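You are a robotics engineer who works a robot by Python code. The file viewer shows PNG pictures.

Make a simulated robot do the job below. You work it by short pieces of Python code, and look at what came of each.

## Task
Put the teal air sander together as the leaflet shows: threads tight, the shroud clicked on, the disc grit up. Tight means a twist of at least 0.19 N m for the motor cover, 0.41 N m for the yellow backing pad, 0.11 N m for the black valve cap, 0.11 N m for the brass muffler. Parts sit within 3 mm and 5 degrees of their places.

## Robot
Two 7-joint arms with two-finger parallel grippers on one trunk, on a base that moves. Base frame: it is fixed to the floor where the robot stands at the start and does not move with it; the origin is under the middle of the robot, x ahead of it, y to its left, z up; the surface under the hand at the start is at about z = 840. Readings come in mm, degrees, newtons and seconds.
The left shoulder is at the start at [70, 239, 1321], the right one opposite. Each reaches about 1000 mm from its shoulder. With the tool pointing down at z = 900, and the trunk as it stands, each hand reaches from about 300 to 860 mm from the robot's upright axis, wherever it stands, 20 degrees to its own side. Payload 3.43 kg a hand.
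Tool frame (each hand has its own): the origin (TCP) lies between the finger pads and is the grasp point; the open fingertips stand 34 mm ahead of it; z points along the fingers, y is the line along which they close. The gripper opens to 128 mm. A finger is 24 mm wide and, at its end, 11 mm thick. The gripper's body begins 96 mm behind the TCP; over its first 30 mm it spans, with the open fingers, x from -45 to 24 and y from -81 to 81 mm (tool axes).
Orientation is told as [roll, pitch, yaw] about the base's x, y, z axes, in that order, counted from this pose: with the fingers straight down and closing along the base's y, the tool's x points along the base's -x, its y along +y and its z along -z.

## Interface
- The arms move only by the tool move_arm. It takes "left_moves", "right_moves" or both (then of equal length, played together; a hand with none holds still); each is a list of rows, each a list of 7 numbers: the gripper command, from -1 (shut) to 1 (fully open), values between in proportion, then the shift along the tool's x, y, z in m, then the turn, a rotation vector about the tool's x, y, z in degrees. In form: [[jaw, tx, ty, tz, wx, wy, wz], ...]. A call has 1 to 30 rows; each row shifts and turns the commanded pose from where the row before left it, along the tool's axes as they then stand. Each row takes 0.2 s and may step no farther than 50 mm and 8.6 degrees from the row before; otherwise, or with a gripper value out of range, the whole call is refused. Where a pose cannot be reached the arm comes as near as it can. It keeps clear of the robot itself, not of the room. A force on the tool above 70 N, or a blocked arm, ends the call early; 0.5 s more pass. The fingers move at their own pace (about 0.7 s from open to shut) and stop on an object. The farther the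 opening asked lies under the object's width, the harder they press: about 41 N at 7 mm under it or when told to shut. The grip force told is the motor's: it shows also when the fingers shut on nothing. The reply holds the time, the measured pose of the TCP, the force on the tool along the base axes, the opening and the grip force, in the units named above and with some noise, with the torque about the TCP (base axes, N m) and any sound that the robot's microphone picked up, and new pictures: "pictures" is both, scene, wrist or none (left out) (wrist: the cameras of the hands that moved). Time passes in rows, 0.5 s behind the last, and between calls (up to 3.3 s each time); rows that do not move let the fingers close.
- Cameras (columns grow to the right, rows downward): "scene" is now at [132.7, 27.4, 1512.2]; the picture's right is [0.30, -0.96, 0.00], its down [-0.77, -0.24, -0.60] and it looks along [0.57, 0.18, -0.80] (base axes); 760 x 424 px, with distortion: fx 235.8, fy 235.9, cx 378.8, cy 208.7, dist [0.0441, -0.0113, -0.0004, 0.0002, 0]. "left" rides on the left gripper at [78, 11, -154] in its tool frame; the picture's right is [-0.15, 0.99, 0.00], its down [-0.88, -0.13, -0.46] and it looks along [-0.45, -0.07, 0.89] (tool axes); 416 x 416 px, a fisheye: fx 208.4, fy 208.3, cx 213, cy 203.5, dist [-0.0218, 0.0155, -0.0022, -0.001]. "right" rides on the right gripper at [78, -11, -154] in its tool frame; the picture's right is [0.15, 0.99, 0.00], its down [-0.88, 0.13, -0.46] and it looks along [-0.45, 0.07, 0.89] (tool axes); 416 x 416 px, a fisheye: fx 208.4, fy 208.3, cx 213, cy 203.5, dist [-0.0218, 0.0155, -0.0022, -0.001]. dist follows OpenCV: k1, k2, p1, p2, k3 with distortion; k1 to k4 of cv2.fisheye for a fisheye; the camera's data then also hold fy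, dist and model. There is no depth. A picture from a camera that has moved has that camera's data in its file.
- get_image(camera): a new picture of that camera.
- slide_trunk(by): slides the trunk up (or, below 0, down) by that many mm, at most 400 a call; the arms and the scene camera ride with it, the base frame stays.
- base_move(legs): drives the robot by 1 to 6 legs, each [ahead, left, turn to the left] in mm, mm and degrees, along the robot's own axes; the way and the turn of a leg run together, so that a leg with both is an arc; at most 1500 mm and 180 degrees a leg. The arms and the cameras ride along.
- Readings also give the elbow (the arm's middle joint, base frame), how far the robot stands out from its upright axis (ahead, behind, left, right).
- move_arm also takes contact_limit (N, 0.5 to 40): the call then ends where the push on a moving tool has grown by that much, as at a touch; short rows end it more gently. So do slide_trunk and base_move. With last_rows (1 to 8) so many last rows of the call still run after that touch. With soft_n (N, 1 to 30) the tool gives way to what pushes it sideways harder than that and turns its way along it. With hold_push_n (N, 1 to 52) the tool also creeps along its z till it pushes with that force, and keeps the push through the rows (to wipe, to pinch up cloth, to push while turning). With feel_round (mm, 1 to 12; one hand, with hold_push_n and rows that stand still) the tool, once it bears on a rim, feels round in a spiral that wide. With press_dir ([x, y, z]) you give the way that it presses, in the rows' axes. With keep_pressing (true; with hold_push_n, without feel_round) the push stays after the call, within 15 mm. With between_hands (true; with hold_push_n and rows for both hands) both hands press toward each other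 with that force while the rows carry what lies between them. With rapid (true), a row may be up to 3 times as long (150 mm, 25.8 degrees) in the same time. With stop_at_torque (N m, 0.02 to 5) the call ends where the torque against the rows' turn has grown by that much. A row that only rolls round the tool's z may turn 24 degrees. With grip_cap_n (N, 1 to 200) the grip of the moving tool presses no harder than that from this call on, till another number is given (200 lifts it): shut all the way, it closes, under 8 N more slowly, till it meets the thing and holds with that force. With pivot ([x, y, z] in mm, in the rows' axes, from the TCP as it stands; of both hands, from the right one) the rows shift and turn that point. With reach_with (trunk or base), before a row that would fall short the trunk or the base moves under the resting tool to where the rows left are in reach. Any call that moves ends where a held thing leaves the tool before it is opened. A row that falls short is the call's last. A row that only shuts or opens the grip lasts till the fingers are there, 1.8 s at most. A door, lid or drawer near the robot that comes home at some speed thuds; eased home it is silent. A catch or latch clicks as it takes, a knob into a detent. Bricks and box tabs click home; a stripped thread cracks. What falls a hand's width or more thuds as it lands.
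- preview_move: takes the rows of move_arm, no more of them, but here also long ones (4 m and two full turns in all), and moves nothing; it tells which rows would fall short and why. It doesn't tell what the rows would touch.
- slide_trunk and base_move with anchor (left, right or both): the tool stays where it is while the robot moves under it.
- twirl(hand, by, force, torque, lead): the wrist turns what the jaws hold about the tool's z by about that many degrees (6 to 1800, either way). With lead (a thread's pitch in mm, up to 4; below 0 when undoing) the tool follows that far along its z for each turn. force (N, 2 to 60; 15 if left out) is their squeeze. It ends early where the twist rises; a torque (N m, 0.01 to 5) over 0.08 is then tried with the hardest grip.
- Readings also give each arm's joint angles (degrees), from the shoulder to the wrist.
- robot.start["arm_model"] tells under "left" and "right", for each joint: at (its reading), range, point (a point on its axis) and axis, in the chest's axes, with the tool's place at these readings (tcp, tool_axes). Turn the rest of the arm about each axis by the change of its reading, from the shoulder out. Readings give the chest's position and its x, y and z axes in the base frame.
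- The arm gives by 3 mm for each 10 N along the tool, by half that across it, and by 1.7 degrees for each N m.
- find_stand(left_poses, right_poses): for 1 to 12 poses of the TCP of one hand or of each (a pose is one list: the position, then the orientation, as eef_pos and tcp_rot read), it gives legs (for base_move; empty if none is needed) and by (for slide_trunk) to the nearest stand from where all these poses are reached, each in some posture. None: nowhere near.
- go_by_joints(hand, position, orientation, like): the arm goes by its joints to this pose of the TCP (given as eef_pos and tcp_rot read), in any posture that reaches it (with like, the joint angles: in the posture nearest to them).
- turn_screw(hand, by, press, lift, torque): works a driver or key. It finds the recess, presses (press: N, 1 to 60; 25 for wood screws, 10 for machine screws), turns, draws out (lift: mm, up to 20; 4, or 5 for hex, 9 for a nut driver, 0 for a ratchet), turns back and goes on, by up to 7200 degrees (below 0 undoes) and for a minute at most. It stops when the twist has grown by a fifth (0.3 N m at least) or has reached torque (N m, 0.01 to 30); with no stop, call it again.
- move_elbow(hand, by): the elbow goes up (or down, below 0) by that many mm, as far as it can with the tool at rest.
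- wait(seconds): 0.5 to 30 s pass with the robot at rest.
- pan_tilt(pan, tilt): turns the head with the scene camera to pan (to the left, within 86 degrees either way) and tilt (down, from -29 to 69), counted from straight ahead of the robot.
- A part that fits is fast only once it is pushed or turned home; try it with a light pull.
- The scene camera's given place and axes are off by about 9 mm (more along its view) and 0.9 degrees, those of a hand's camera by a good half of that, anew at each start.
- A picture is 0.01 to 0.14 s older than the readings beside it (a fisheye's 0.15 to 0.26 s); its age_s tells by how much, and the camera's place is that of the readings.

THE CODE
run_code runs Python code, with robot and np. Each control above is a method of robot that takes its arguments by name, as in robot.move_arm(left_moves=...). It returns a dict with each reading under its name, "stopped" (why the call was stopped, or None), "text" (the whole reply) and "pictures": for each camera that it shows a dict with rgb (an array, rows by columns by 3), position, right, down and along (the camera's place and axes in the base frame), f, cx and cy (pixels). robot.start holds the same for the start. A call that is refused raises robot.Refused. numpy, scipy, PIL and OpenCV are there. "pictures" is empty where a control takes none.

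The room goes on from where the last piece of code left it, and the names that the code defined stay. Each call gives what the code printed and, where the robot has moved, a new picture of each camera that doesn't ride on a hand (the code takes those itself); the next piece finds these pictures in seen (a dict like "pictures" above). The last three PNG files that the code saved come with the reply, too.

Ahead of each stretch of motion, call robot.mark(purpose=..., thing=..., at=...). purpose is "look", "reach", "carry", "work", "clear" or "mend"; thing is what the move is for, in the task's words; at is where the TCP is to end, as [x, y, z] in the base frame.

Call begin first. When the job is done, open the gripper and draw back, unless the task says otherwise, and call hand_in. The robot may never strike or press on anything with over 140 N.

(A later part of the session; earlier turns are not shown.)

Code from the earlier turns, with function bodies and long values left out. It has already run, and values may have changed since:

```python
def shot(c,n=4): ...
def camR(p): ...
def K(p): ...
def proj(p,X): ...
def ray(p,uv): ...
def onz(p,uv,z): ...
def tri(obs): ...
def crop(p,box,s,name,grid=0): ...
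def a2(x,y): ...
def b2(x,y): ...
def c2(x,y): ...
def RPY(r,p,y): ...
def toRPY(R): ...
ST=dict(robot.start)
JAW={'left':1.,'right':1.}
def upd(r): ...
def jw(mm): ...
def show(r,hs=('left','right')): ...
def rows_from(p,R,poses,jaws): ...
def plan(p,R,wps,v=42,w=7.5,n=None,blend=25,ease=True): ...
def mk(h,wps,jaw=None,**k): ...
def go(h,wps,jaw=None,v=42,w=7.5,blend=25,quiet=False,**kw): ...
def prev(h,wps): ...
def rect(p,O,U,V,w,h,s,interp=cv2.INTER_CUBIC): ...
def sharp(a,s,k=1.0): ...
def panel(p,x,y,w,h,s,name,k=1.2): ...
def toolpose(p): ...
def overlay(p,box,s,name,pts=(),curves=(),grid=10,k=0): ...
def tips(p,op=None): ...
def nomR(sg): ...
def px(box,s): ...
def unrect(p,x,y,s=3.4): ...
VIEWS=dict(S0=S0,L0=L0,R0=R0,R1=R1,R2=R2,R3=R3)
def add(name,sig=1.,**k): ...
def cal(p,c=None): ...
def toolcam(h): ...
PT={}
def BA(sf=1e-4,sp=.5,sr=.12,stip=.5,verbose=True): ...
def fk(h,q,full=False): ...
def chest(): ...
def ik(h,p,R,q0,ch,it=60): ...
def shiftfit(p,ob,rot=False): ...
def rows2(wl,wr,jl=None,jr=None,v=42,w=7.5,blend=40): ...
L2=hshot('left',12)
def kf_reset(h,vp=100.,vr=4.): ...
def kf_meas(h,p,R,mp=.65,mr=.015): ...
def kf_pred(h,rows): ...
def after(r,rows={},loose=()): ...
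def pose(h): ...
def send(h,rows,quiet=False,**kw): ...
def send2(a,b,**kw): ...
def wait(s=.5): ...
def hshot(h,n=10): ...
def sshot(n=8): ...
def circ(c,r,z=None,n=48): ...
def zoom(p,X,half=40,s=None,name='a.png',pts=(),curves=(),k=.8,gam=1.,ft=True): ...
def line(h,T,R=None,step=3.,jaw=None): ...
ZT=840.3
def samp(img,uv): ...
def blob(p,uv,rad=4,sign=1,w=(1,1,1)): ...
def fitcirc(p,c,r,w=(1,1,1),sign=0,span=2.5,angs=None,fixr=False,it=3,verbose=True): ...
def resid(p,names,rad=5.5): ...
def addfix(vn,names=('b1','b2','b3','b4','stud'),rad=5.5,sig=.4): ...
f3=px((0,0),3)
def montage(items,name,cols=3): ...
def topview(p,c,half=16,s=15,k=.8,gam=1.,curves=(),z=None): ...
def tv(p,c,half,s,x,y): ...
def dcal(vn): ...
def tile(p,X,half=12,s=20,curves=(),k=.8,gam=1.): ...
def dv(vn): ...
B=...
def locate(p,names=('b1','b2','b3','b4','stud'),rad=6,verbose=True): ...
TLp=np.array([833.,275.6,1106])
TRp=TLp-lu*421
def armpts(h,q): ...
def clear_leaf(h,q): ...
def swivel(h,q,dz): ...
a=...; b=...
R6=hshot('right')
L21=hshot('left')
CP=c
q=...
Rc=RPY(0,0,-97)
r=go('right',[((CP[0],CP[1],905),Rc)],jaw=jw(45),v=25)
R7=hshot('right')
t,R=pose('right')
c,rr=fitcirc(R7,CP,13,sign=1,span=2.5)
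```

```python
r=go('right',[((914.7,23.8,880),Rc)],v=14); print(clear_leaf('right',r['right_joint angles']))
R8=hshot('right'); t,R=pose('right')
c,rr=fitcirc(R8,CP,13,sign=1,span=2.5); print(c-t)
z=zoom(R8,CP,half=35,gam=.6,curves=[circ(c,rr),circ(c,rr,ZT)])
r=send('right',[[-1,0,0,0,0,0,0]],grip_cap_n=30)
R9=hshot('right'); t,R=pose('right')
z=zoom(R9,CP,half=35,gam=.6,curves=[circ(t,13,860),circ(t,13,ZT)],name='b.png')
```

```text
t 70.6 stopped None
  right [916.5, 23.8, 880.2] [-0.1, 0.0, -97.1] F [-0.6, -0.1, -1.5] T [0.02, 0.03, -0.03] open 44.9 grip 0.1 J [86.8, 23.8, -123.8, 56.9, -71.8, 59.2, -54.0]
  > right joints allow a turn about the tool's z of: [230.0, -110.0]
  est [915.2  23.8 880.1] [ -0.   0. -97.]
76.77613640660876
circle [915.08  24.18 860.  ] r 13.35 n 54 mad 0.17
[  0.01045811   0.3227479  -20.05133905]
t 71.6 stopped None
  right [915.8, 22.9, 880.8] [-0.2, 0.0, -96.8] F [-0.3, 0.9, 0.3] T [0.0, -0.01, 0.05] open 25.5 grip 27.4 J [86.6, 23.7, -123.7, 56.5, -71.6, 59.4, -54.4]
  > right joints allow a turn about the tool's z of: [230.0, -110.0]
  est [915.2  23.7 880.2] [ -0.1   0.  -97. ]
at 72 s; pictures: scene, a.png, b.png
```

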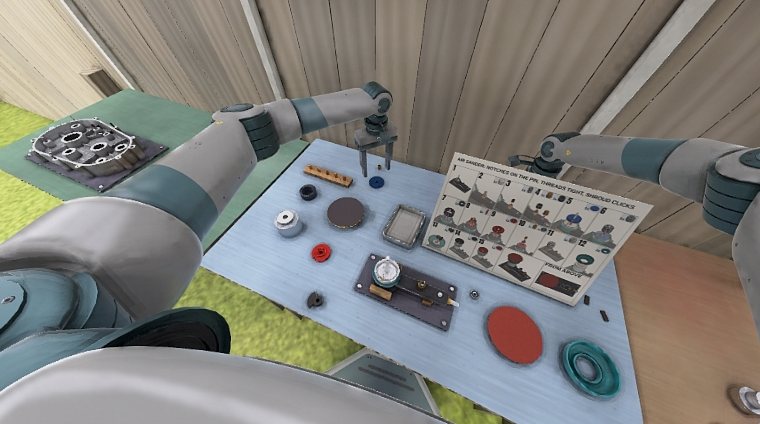

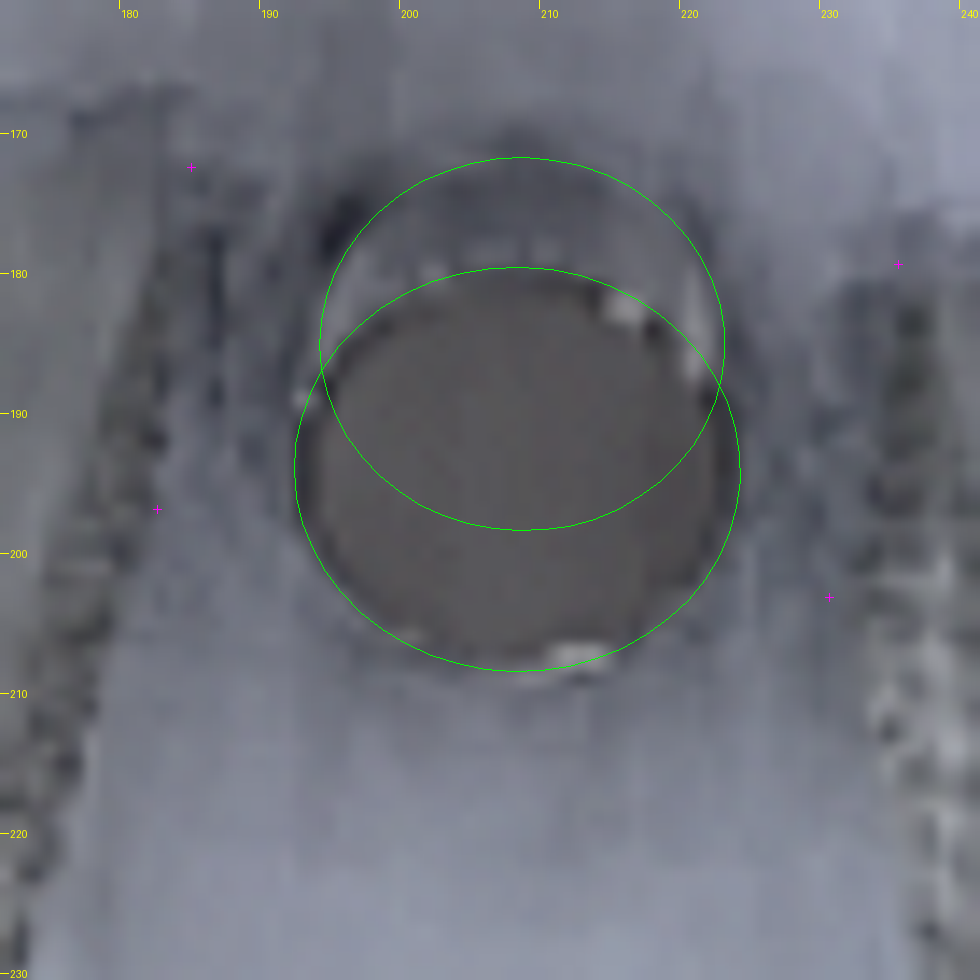

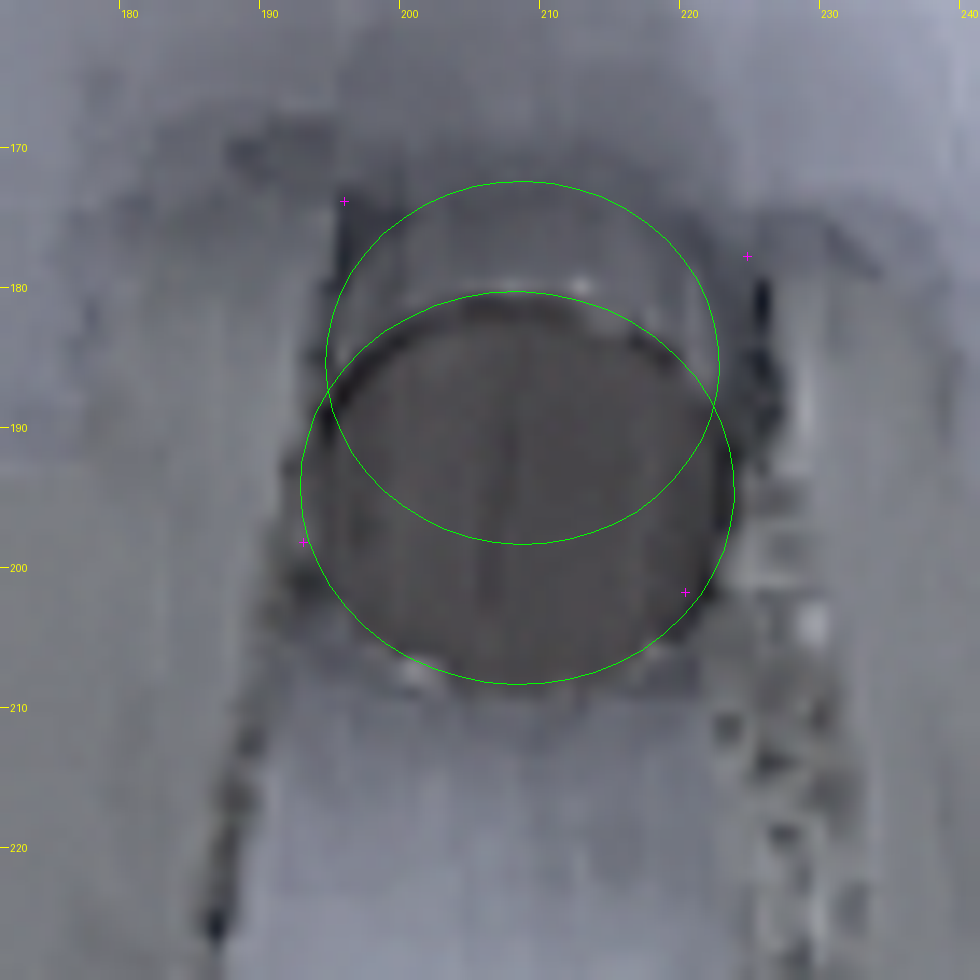

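```python
t,R=pose('right'); CAPb=t[2]-ZT
wps=[(t+[8,0,50],Rc),((922,24,1185),Rc),((760,90,1190),RPY(0,0,-30)),((600,220,1080),RPY(0,0,50)),((B[0],B[1],1000),RPY(0,0,90))]
r=prev('right',wps+[((B[0],B[1],945),RPY(0,0,90))])
if 'every row' in r['text']:
    robot.mark(purpose='carry',thing='black valve cap',at=[B[0],B[1],955])
    r=go('right',wps,blend=40,w=8.2); print(r['right_elbow'])
    R10=hshot('right'); t,R=pose('right')
    crop(R10,(0,0,416,300),3,'a.png',20)
    z=zoom(R10,B,half=35,curves=[circ(B,10),circ(t+R@[0,0,CAPb],13)],gam=.8,name='b.png')
```

```text
every row is in reach
t 79.6 stopped None
  right [534.4, 271.1, 999.7] [-0.1, 0.0, 90.0] F [0.6, 0.1, -0.7] T [-0.03, 0.02, 0.01] open 25.5 grip 26.7 J [98.4, 13.2, -114.7, 133.2, -100.2, 67.9, -149.7]
  > right joints allow a turn about the tool's z of: [330.0, -20.0]
  est [534.4 272.4 999.5] [ 0.  -0.1 90. ]
[660.4, -12.8, 1367.5]
at 80 s; pictures: scene, a.png, b.png
```

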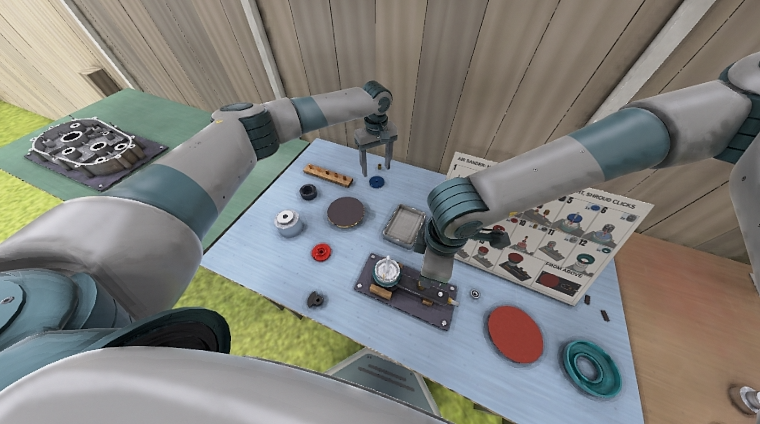

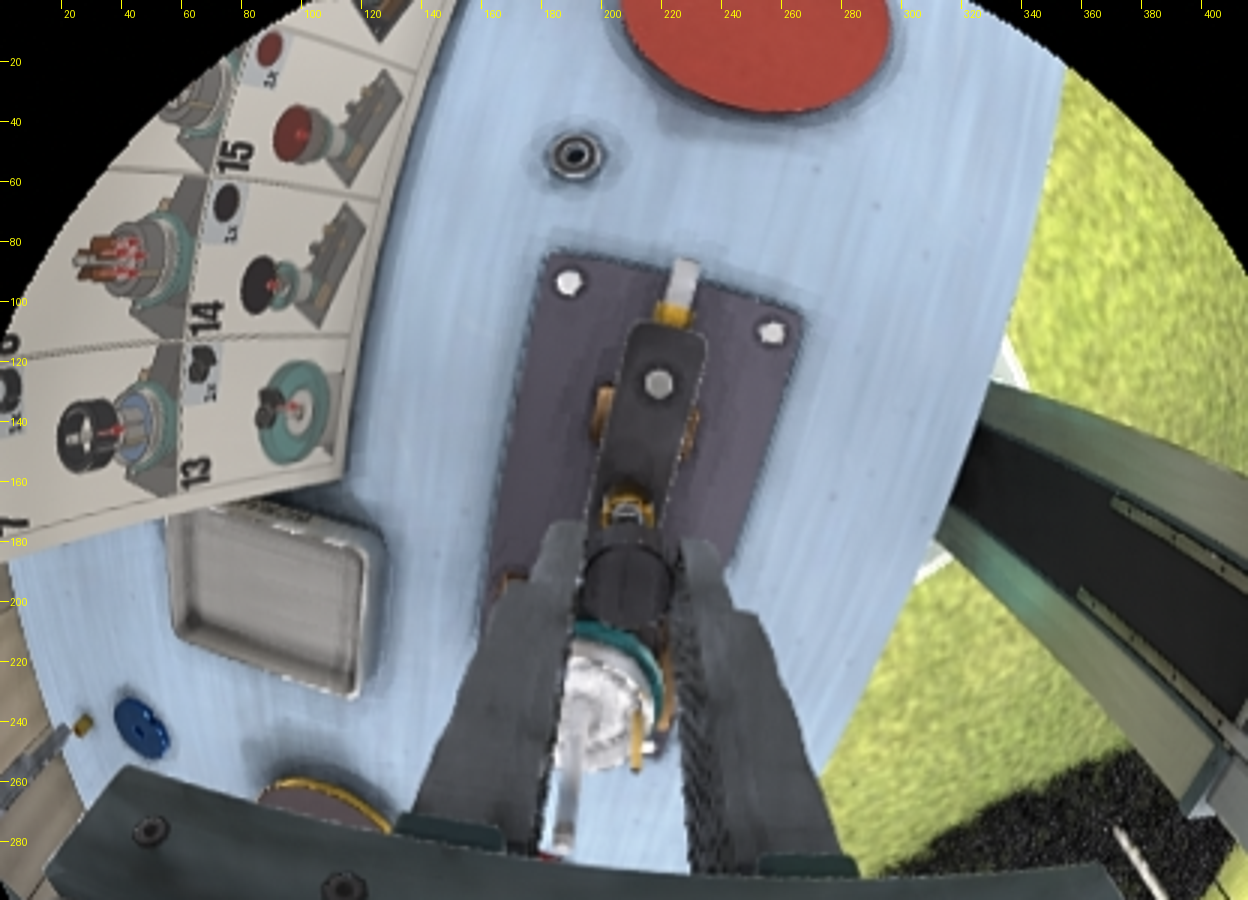

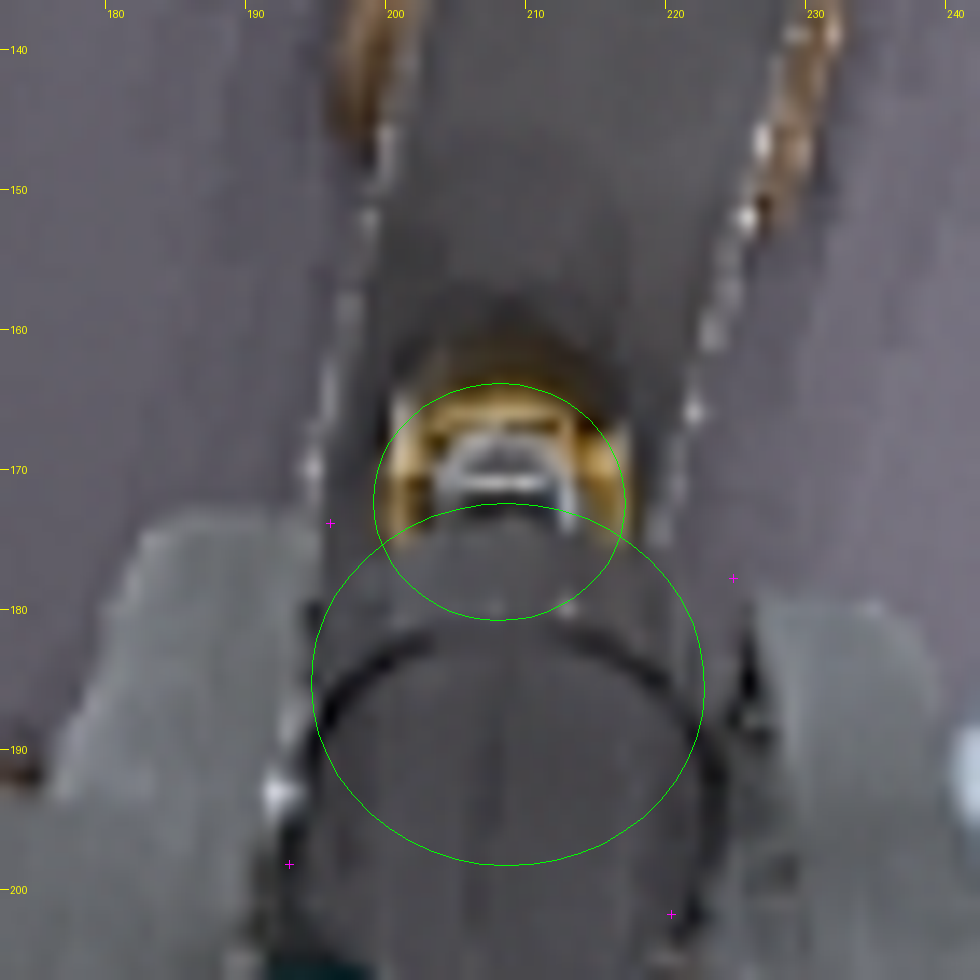

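```python
addfix('R10',('b1','b3','stud'),6)
add('bearing',.4,R10=f3(576,156)); add('pin',.6,R10=f3(636,768)); add('blue',.7,R10=f3(139,729)); add('spacer',.7,R10=f3(84,724))
add('l15',.7,R10=f3(297,135)); add('l15i',.7,R10=f3(269,49)); add('l14i',.7,R10=f3(226,202)); add('l14',.7,R10=f3(260,287))
VIEWS['L21']=L21; add('blue',.4,L21=f3(633,510)); add('spacer',.7,L21=f3(561,667))
for vn in('L17','L19','L20'): addfix(vn,('b1','b2','stud'),6)
D,SD=BA(sp=1.0,sr=.15,stip=.4)
for n in('boss','stud','shaft','pin','bearing'): print(n,PT[n].round(1),SD[n].round(1))
print('R10',(camR(R10)@D['R10'][:3]).round(2),D['R10'][3:].round(2))
B=PT['boss'].copy(); t,R=pose('right')
d=locate(R10,('b1','b3','stud')); print(B+d-t)
c,rr=fitcirc(R10,B+d,9.6,w=(1,1,-1.5),sign=-1,angs=range(180,361,5)); print(c-t)
```

```text
cost 90.40208498046533 678 264
scene [ 1.819 -0.291  3.242  0.238  0.227 -0.553 -0.   ] [2.59 2.84 1.72 0.22 0.21 0.16 0.  ]
left [-1.264 -1.788 -3.427 -0.328  0.305  0.337 -0.   ] [0.46 0.57 0.61 0.15 0.12 0.1  0.  ]
right [ 2.856 -3.269 16.303 -0.401  0.172  0.039  0.   ] [0.47 0.51 0.51 0.14 0.11 0.09 0.  ]
('shaft', 'R0', array([0.8, 1.1]))
('cw', 'R0', array([-1.2, -0.1]))
('valve', 'R2', array([-0.1,  1.1]))
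('red', 'L14', array([0.3, 1. ]))
('b1', 'L20', array([1.2, 0. ]))
('tip', 'right', [12, np.float64(64.8), 34], array([-0.6, -0.5]))
('tip', 'right', [-12, np.float64(64.8), 34], array([-0.3,  0.6]))
('tip', 'left', [-12, np.float64(-20.75), 34], array([0.1, 0.8]))
('tip', 'left', [12, -15.45, 34], array([ 0.4, -0.5]))
('tip', 'left', [-12, -15.45, 34], array([0.3, 0.5]))
('tip', 'left', [12, -15.45, 34], array([ 0.4, -0.5]))
('tip', 'left', [-12, -15.45, 34], array([0.3, 0.5]))
boss [535.7 274.7 918. ] [0.5 0.4 0.9]
stud [530.9 224.6 900.4] [0.5 0.4 0.9]
shaft [544.2 369.8 993.8] [0.5 0.5 0.8]
pin [517.7 371.9 944. ] [0.5 0.5 0.8]
bearing [581.2 126.1 845.9] [0.7 0.7 1.4]
R10 [ 0.1  -0.49  1.23] [ 0.02 -0.02  0.  ]
shift [-0.16  0.47 -0.25] ['b1', 'b3', 'stud'] [ 0.2  0.1  0.  -0.4 -0.3  0.2]
[  1.09669472   2.40002145 -81.92261687]
circle [534.95 275.21 917.78] r 10.03 n 36 mad 0.15
[  0.53478367   2.48496077 -81.92261687]
at 80 s; pictures: none, as the robot has not moved
```

```python
R90=RPY(0,0,90)
r=go('right',[((535.2,275.2,970),R90)],v=18)
R11=hshot('right'); t,R=pose('right'); d=locate(R11,('b1','b3','stud')); print(t,B+d-t)
e=np.clip((B+d-t)[:2],-1.5,1.5)
ps=[t+[e[0],e[1],-2]]+[t+[e[0],e[1],-2-1.5*i] for i in range(1,20)]
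r=send('right',rows_from(t,R,[(p,R90) for p in ps],[-1]*len(ps)),contact_limit=4)
R12=hshot('right'); t,R=pose('right'); d=locate(R12,('b1','b3','stud')); print(t,B+d-t)
z=zoom(R12,B,half=35,curves=[circ(B+d,10),circ(t+R@[0,0,CAPb],13)],gam=.8,name='b.png')
```

```text
t 80.7 stopped None
  right [534.2, 277.0, 969.9] [-0.1, 0.1, 90.0] F [0.1, -0.5, -0.1] T [0.01, 0.04, 0.04] open 25.5 grip 27.4 J [95.1, 12.0, -116.8, 131.4, -104.1, 67.7, -148.9]
  > right joints allow a turn about the tool's z of: [330.0, -20.0]
  est [534.9 275.7 970. ] [-0.  0. 90.]
shift [ 0.28  0.21 -0.51] ['b1', 'b3', 'stud'] [ 0.3 -0.3 -0.2 -0.1 -0.   0.3]
[534.63406712 276.19396364 970.23861779] [  1.33057971  -1.32245491 -52.71973167]
t 83.1 stopped stopped in row 10 (right hand): the force on the tool changed by as much as was asked; the commanded pose now lies on the row's line, as far along as the tool got
  right [538.2, 275.3, 959.0] [-0.1, 0.1, 90.0] F [0.7, -0.7, 0.4] T [0.0, -0.04, 0.02] open 25.5 grip 27.5 J [93.9, 12.3, -117.7, 130.4, -105.4, 67.4, -149.6]
  > right joints allow a turn about the tool's z of: [340.0, -20.0]
  > stopped in row 10 (right hand): the force on the tool changed by as much as was asked; the commanded pose now lies on the row's line, as far along as the tool got
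  est [538.2 275.3 959. ] [-0.1  0.1 90. ]
shift [-0.15  0.96 -0.22] ['b1', 'b3', 'stud'] [ 0.4 -0.4 -0.1  0.2 -0.1  0. ]
[537.83017437 275.94637775 958.99621263] [ -2.29917193  -0.32923222 -41.18514242]
at 83 s; pictures: scene, b.png
```

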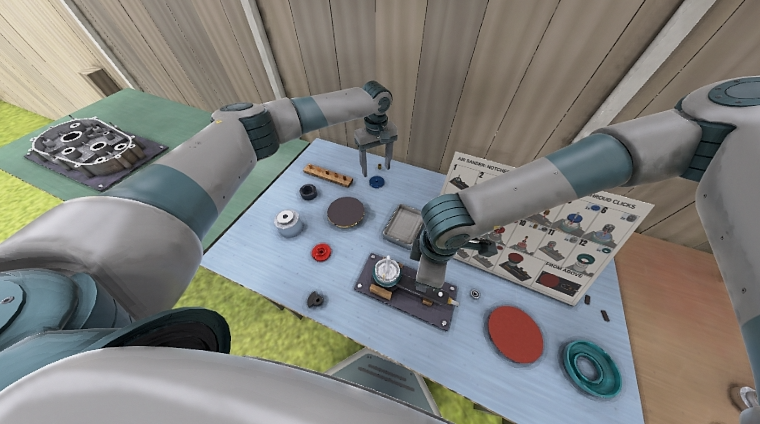

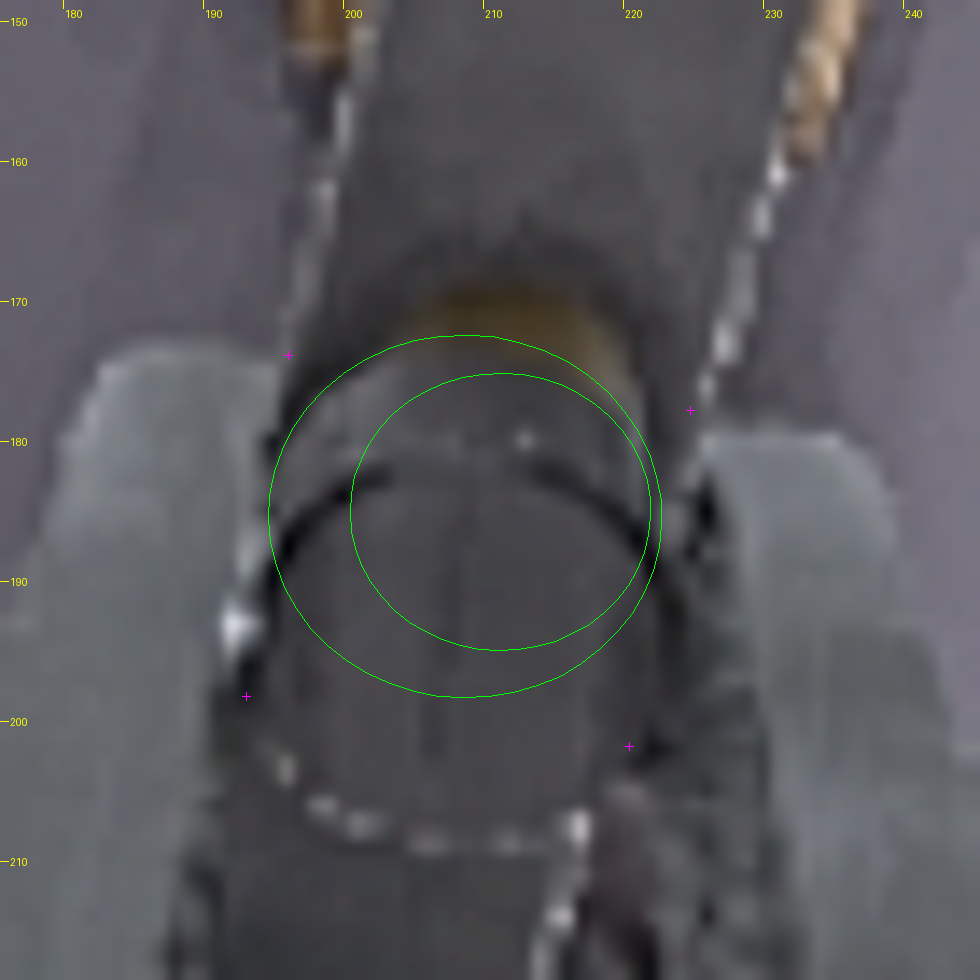

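```python
robot.mark(purpose='carry',thing='black valve cap',at=[535.6,275.6,950])
t,R=pose('right')
r=send('right',rows_from(t,R,[(t+[-1.2,-.2,.7],R90),(t+[-2.1,-.3,.7],R90)],[-1]*2))
R13=hshot('right'); t,R=pose('right'); d=locate(R13,('b1','b3','stud')); print(t,B+d-t)
```

```text
t 83.9 stopped None
  right [535.3, 276.0, 960.1] [-0.1, 0.1, 89.9] F [-0.3, -0.1, -0.2] T [-0.03, 0.0, 0.0] open 25.5 grip 27.1 J [93.9, 12.2, -117.7, 130.8, -105.7, 67.6, -149.0]
  > right joints allow a turn about the tool's z of: [340.0, -40.0]
  est [535.6 275.8 959.8] [-0.  0. 90.]
shift [-0.81  0.97  0.07] ['b1', 'b3', 'stud'] [-0.  -0.3  0.1  0.  -0.1  0.1]
[535.44353336 275.74061949 959.9389986 ] [ -0.57414894  -0.11520182 -41.83796141]
at 84 s; pictures: scene
```

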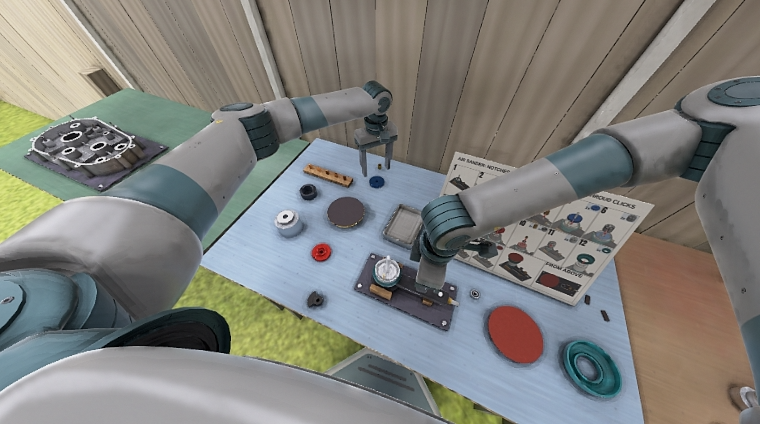

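```python
ps=[t+[-.6,-.1,-.5]]+[t+[-.6,-.1,-.5-1.2*i] for i in range(1,16)]
r=send('right',rows_from(t,R,[(p,R90) for p in ps],[-1]*len(ps)),contact_limit=5)
R14=hshot('right'); t,R=pose('right'); d=locate(R14,('b1','b3','stud')); print(t,B+d-t)
z=zoom(R14,B,half=35,curves=[circ(B+d,10),circ(t+R@[0,0,CAPb],13)],gam=.8,name='b.png')
```

```text
t 85.3 stopped stopped in row 5 (right hand): the force on the tool changed by as much as was asked; the commanded pose now lies on the row's line, as far along as the tool got
  right [535.4, 275.1, 959.3] [0.0, 0.1, 90.0] F [0.7, -0.2, 0.4] T [0.01, 0.0, -0.03] open 25.5 grip 27.0 J [93.8, 12.3, -117.7, 130.8, -105.7, 67.6, -149.1]
  > right joints allow a turn about the tool's z of: [340.0, -40.0]
  > stopped in row 5 (right hand): the force on the tool changed by as much as was asked; the commanded pose now lies on the row's line, as far along as the tool got
  est [535.4 275.1 959.3] [ 0.   0.1 90. ]
shift [ 0.44 -0.19 -0.14] ['b1', 'b3', 'stud'] [ 0.1 -0.4  0.   0.1 -0.1  0.2]
[535.35648186 274.76902413 959.23302435] [  0.76667356  -0.30545065 -41.34283501]
at 85 s; pictures: scene, b.png
```

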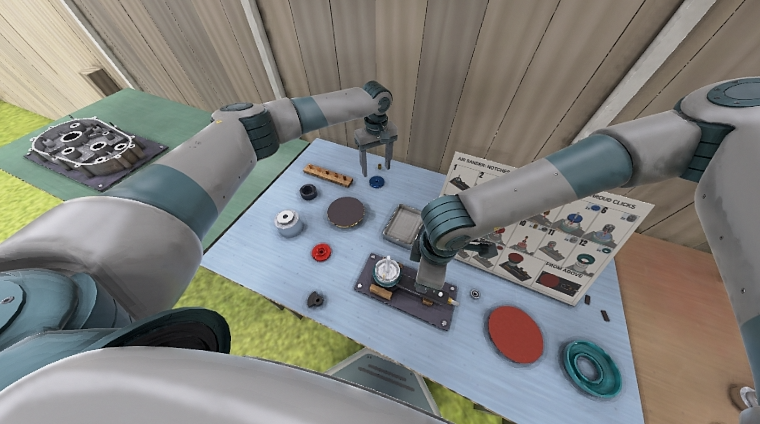

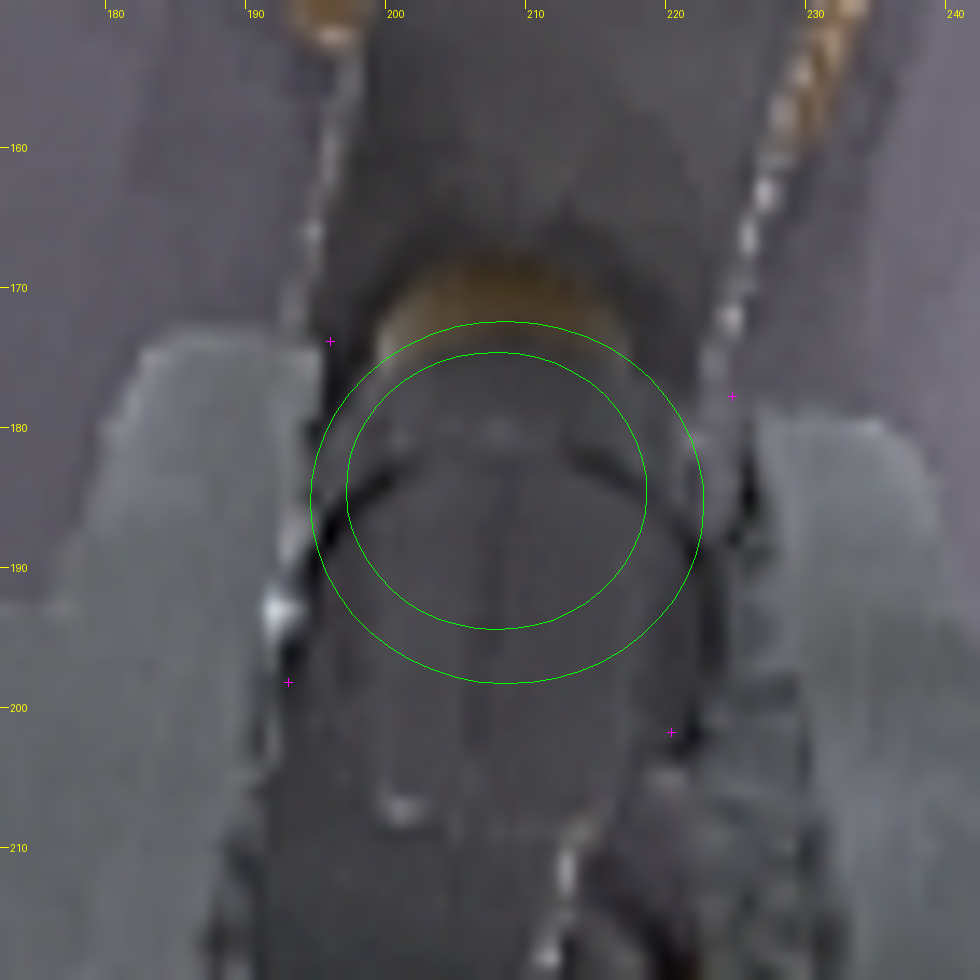

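```python
r=send('right',[[-1,0,0,0,0,0,0]]*3,hold_push_n=7,feel_round=2.5)
R15=hshot('right'); t,R=pose('right'); d=locate(R15,('b1','b3','stud')); print(t,B+d-t)
z=zoom(R15,B,half=35,curves=[circ(B+d,10),circ(t+R@[0,0,CAPb],13)],gam=.8,name='b.png')
```

```text
t 102.5 stopped None
  right [535.6, 274.1, 955.6] [-0.3, 0.8, 90.7] F [4.0, -8.7, 6.7] T [-0.1, -0.01, 0.0] open 25.5 grip 27.0 J [92.7, 12.0, -117.3, 130.3, -106.1, 69.1, -149.8]
  > right joints allow a turn about the tool's z of: [340.0, -40.0]
  > the right tool went since the first touch: [0.3, -0.8, -3.0]
  est [535.6 274.1 955.6] [-0.3  0.8 90.7]
shift [0.38 0.47 0.02] ['b1', 'b3', 'stud'] [ 0.   0.1  0.5 -0.4 -0.4  0.1]
[535.26857899 274.52569191 955.4758145 ] [  0.79376779   0.60274885 -37.42249872]
at 103 s; pictures: scene, b.png
```

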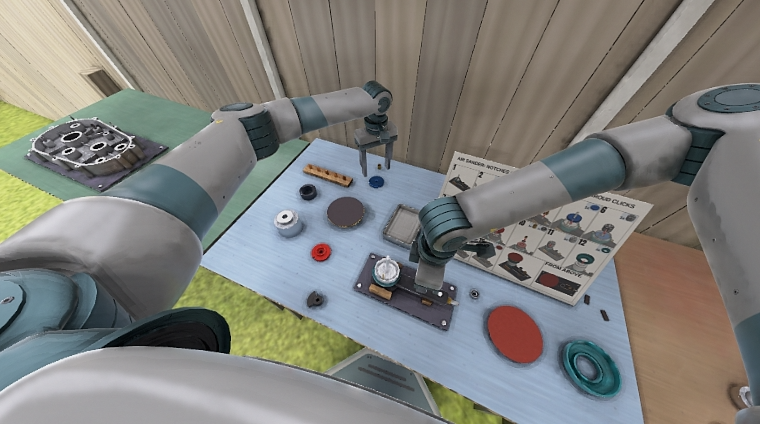

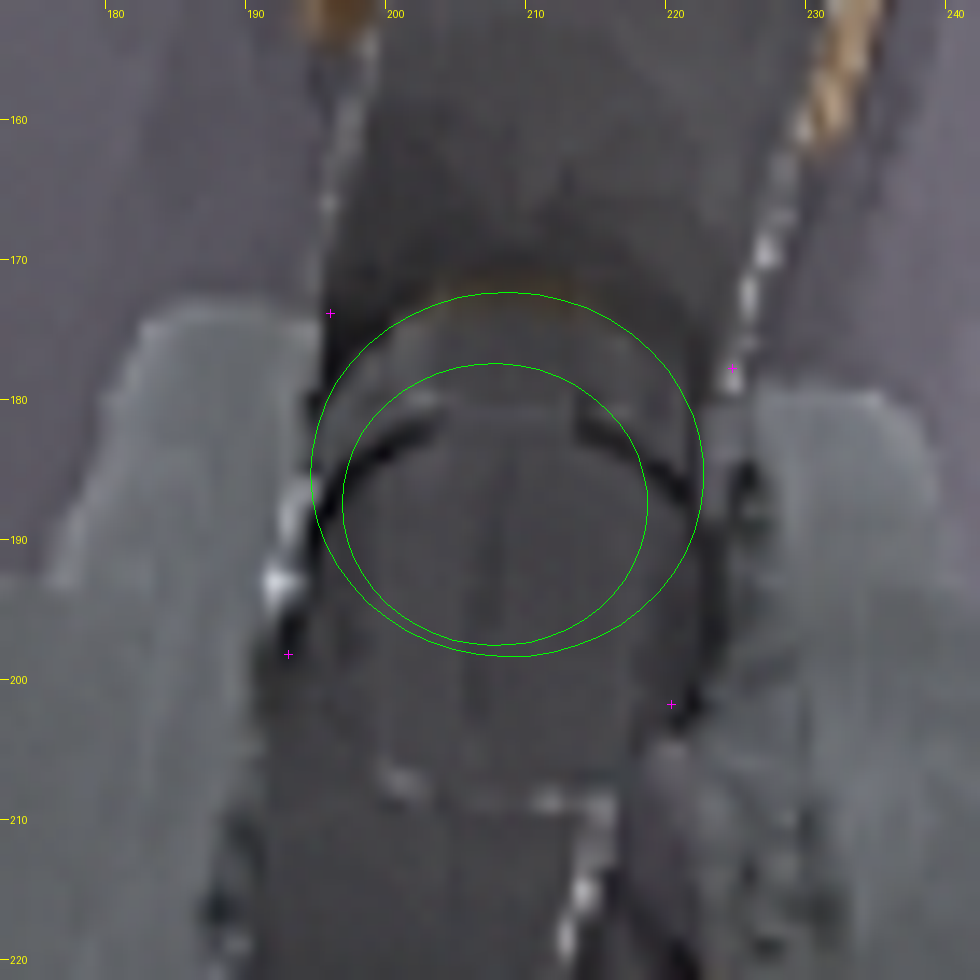

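```python
def tl(h,d):
    return list(pose(h)[1].T@np.array(d,float)/1000)
r=send('right',[[-1]+tl('right',[.8,-1.6,0])+[0,0,0]]+[[-1,0,0,0,0,0,0]]*5,hold_push_n=7)
R15=hshot('right'); t,R=pose('right'); d=locate(R15,('b1','b3','stud')); print(t,B+d-t)
```

```text
t 103.9 stopped None
  right [535.7, 274.0, 955.5] [-0.1, 0.7, 90.4] F [0.3, -2.8, 6.1] T [-0.12, 0.01, 0.03] open 25.5 grip 26.8 J [92.6, 12.3, -117.3, 130.3, -106.1, 68.9, -149.7]
  > right joints allow a turn about the tool's z of: [340.0, -40.0]
  est [535.7 274.  955.5] [-0.1  0.7 90.4]
shift [-0.66 -0.27 -0.16] ['b1', 'b3', 'stud'] [ 0.1  0.3 -0.1 -0.2 -0.  -0. ]
[535.25538687 273.93410746 955.1219228 ] [ -0.23293066   0.45757178 -37.24878142]
at 104 s; pictures: scene
```

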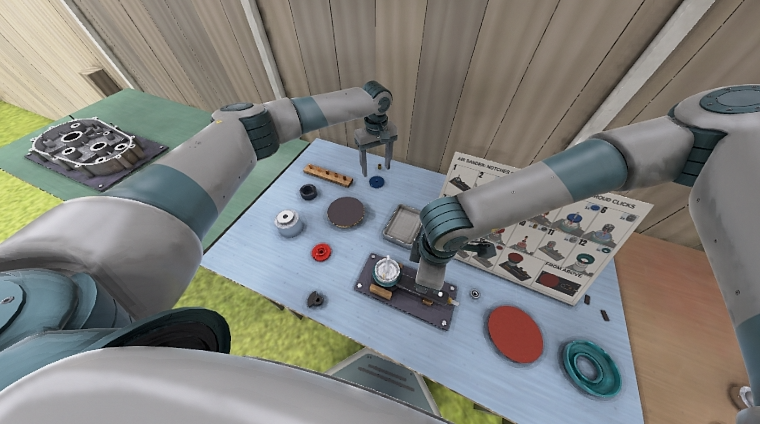

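```python
def levelrow(h,d=(0,0,0),piv=35,jaw=-1):
    t,R=pose(h); y=toRPY(R)[2]; Q=RPY(0,0,y); t2=t+R@[0,0,piv]-Q@[0,0,piv]+np.array(d,float)
    return rows_from(t,R,[(t2,Q)],[jaw])
robot.mark(purpose='work',thing='black valve cap',at=[535.5,274,950])
rows=levelrow('right',(0,-.5,0))+[[-1,0,0,0,0,0,15]]*10
r=send('right',rows,hold_push_n=7,stop_at_torque=.12)
```

```text
t 107.2 stopped None
  right [535.7, 274.4, 955.1] [-0.1, 0.1, -59.6] F [-0.5, -1.6, 7.3] T [0.01, -0.03, 0.01] open 25.5 grip 26.9 J [75.4, 18.2, -99.4, 130.3, -109.7, 88.6, -6.8]
  > right joints allow a turn about the tool's z of: [190.0, -170.0]
  est [535.7 274.4 955.1] [ -0.1   0.1 -59.6]
at 107 s; pictures: scene
```

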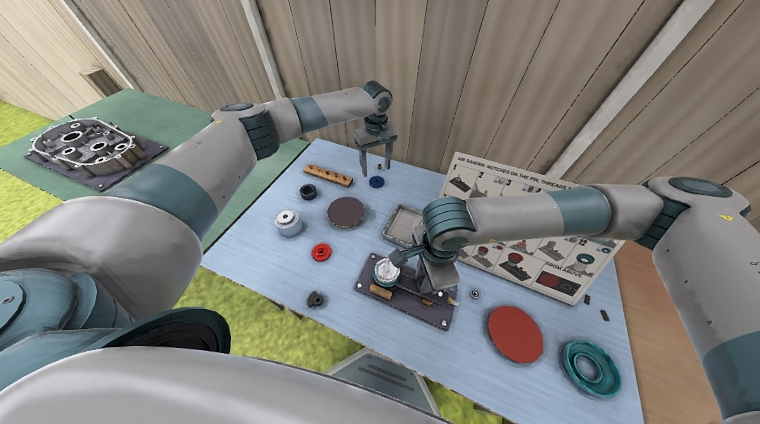

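```python
r=send('right',[[-1,0,0,0,0,0,12]]*14,hold_push_n=7,stop_at_torque=.12)
R16=hshot('right'); t,R=pose('right'); print(t)
crop(R16,(80,60,340,280),4,'a.png',20)
```

```text
t 110.6 stopped None
  right [534.8, 275.7, 954.4] [-0.2, 0.1, 132.1] F [3.2, -0.4, 7.8] T [-0.01, -0.04, 0.03] open 25.5 grip 27.0 J [51.8, 17.2, -75.0, 130.5, -118.7, 114.0, 150.1]
  > right joints allow a turn about the tool's z of: [20.0, -340.0]
  est [534.8 275.7 954.4] [ -0.2   0.1 132.1]
[534.83597386 274.8745977  954.0370854 ]
at 111 s; pictures: scene, a.png
```

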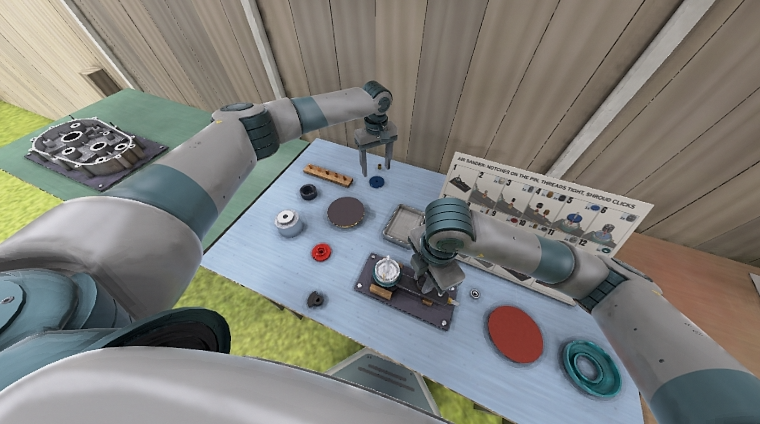

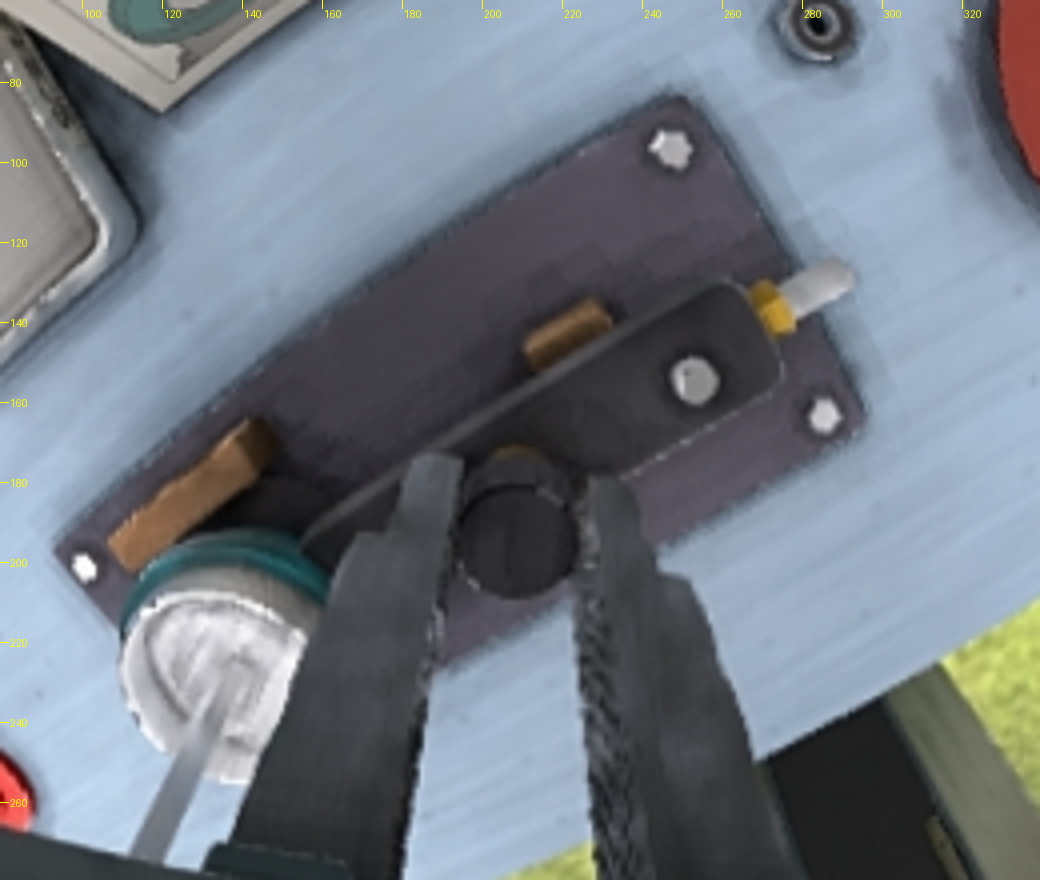

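```python
r=after(robot.twirl(hand='right',by=1080,force=20,torque=.17,lead=1.5),loose=('right',)); show(r,('right',)); print(r['right_elbow'])
JAW['right']=jw(r['right_opening'])
R17=hshot('right'); t,R=pose('right'); print(t)
crop(R17,(80,60,340,280),4,'a.png',20)
```

```text
t 169.6 stopped the twist at the wrist rose to the torque asked for
  right [536.1, 275.2, 952.4] [-0.1, 0.2, -90.1] F [0.8, 0.6, 0.4] T [0.02, 0.01, 0.0] open 40.8 grip 0.0 J [67.2, 19.0, -91.2, 130.4, -112.3, 97.2, 20.4]
  > fingers rolled: 741.0
  > strokes: 7
  > stopped: the twist at the wrist rose to the torque asked for
[617.6, -54.4, 1161.8]
[535.81867236 274.78074245 952.99787383]
at 170 s; pictures: scene, a.png
```

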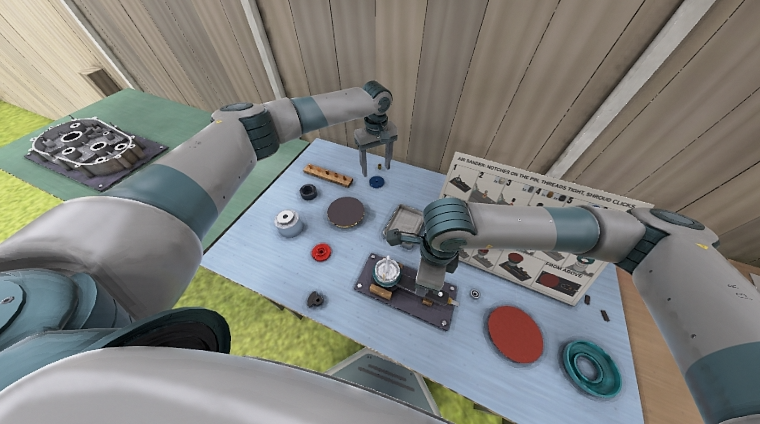

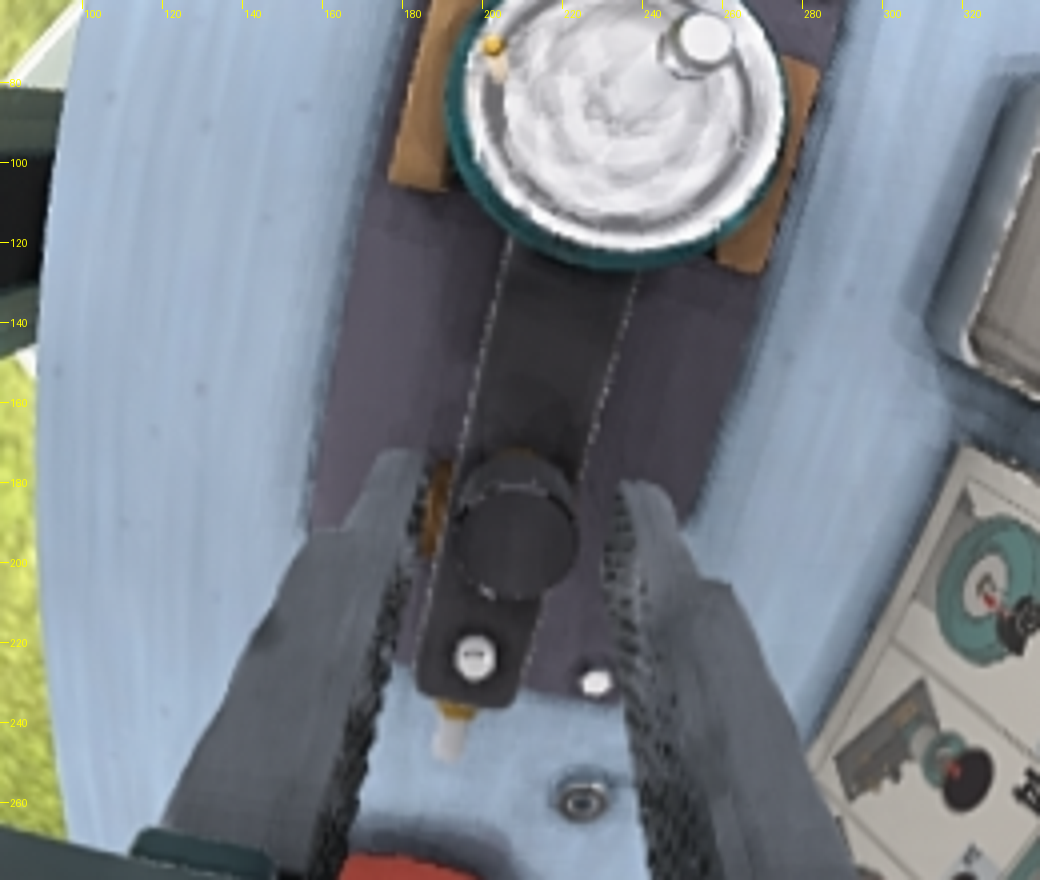

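```python
g4=px((80,60),4)
addfix('R17',('b3','stud'),6.5); add('shaft',.4,R17=g4(706,38)); add('pin',.4,R17=g4(493,45)); add('bearing',.5,R17=g4(582,802))
addfix('R16',('b1','b3','b4','stud'),6.5); add('bearing',.5,R16=g4(819,24))
D,SD=BA(sp=1.0,sr=.15,stip=.4)
for n in('boss','stud','shaft','pin','bearing'): print(n,PT[n].round(1),SD[n].round(1))
SH=PT['shaft'].copy()
z=zoom(R17,[SH[0],SH[1],925],half=50,name='a.png',ft=False)
BRp=np.array([625.6,-120.2,840]); BLp=np.array([680.7,297.4,840])
def clear_leaf(h,q):
    P_=armpts(h,q); seg=np.r_[np.linspace(P_[1],P_[3],20),np.linspace(P_[3],P_[4],8),np.linspace(P_[4],P_[5],20)]
    E=np.array([a_+(b_-a_)*t_ for a_,b_ in zip(np.linspace(TLp,TRp,30),np.linspace(BLp,BRp,30)) for t_ in np.linspace(0,1,20)])
    return np.linalg.norm(seg[:,None]-E[None],axis=2).min()
q=np.array(ST['right_joint angles'])
MU=np.array([896.3,-182,ZT])
for P_,y_ in[((536,275,1010),-90),((600,150,1100),-60),((760,-60,1170),-30),((890,-185,1130),0),((896,-185,1000),0),((896,-185,885),0)]:
    q,e=ik('right',P_,RPY(0,0,y_),q,chest()); print(P_,q.round(),round(e,1),armpts('right',q)[3].round(),clear_leaf('right',q).round())
```

```text
skip b3
skip b4
cost 94.74380423404236 706 276
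scene [ 2.135 -0.701  3.115  0.204  0.2   -0.526 -0.   ] [2.57 2.83 1.72 0.22 0.21 0.16 0.  ]
left [-1.332 -1.504 -3.611 -0.254  0.318  0.357 -0.   ] [0.44 0.52 0.6  0.14 0.11 0.1  0.  ]
right [ 2.574 -3.382 16.175 -0.412  0.241  0.027  0.   ] [0.42 0.46 0.49 0.12 0.1  0.09 0.  ]
('shaft', 'R0', array([0.7, 1.1]))
('cw', 'R0', array([-1.2, -0.1]))
('valve', 'R2', array([-0.2,  1.2]))
('red', 'L14', array([0.3, 1.1]))
('b1', 'L20', array([1.2, 0. ]))
('tip', 'right', [12, np.float64(64.8), 34], array([-0.6, -0.4]))
('tip', 'right', [-12, np.float64(64.8), 34], array([-0.3,  0.7]))
('tip', 'left', [12, np.float64(64.8), 34], array([-0.5, -0.1]))
('tip', 'left', [-12, np.float64(-20.75), 34], array([0.2, 0.8]))
('tip', 'left', [12, -15.45, 34], array([ 0.4, -0.5]))
('tip', 'left', [-12, -15.45, 34], array([0.3, 0.5]))
('tip', 'left', [12, -15.45, 34], array([ 0.4, -0.5]))
('tip', 'left', [-12, -15.45, 34], array([0.3, 0.5]))
boss [535.5 274.6 918.3] [0.4 0.4 0.8]
stud [530.7 224.6 900.7] [0.4 0.4 0.8]
shaft [544.2 369.6 994. ] [0.4 0.4 0.7]
pin [517.7 372.  944.2] [0.4 0.5 0.8]
bearing [580.7 126.2 846.3] [0.6 0.6 1.2]
(536, 275, 1010) [  72.   18.  -86.  132. -104.  100.   23.] 0.1 [ 639.  -41. 1191.] 174.0
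(600, 150, 1100) [ 82.  38. -78. 133. -90.  99. -26.] 0.2 [ 596. -181. 1277.] 248.0
(760, -60, 1170) [  88.   54.  -74.  101.  -88.  105. -103.] 0.3 [ 516. -272. 1317.] 283.0
(890, -185, 1130) [  88.   46.  -76.   60.  -98.   99. -167.] 0.1 [ 562. -228. 1312.] 246.0
(896, -185, 1000) [  77.   44.  -78.   57.  -99.   88. -168.] 0.2 [ 563. -219. 1253.] 146.0
(896, -185, 885) [  75.   40.  -94.   48.  -90.   72. -171.] 3.6 [ 575. -195. 1223.] 72.0
at 170 s; pictures: a.png
```

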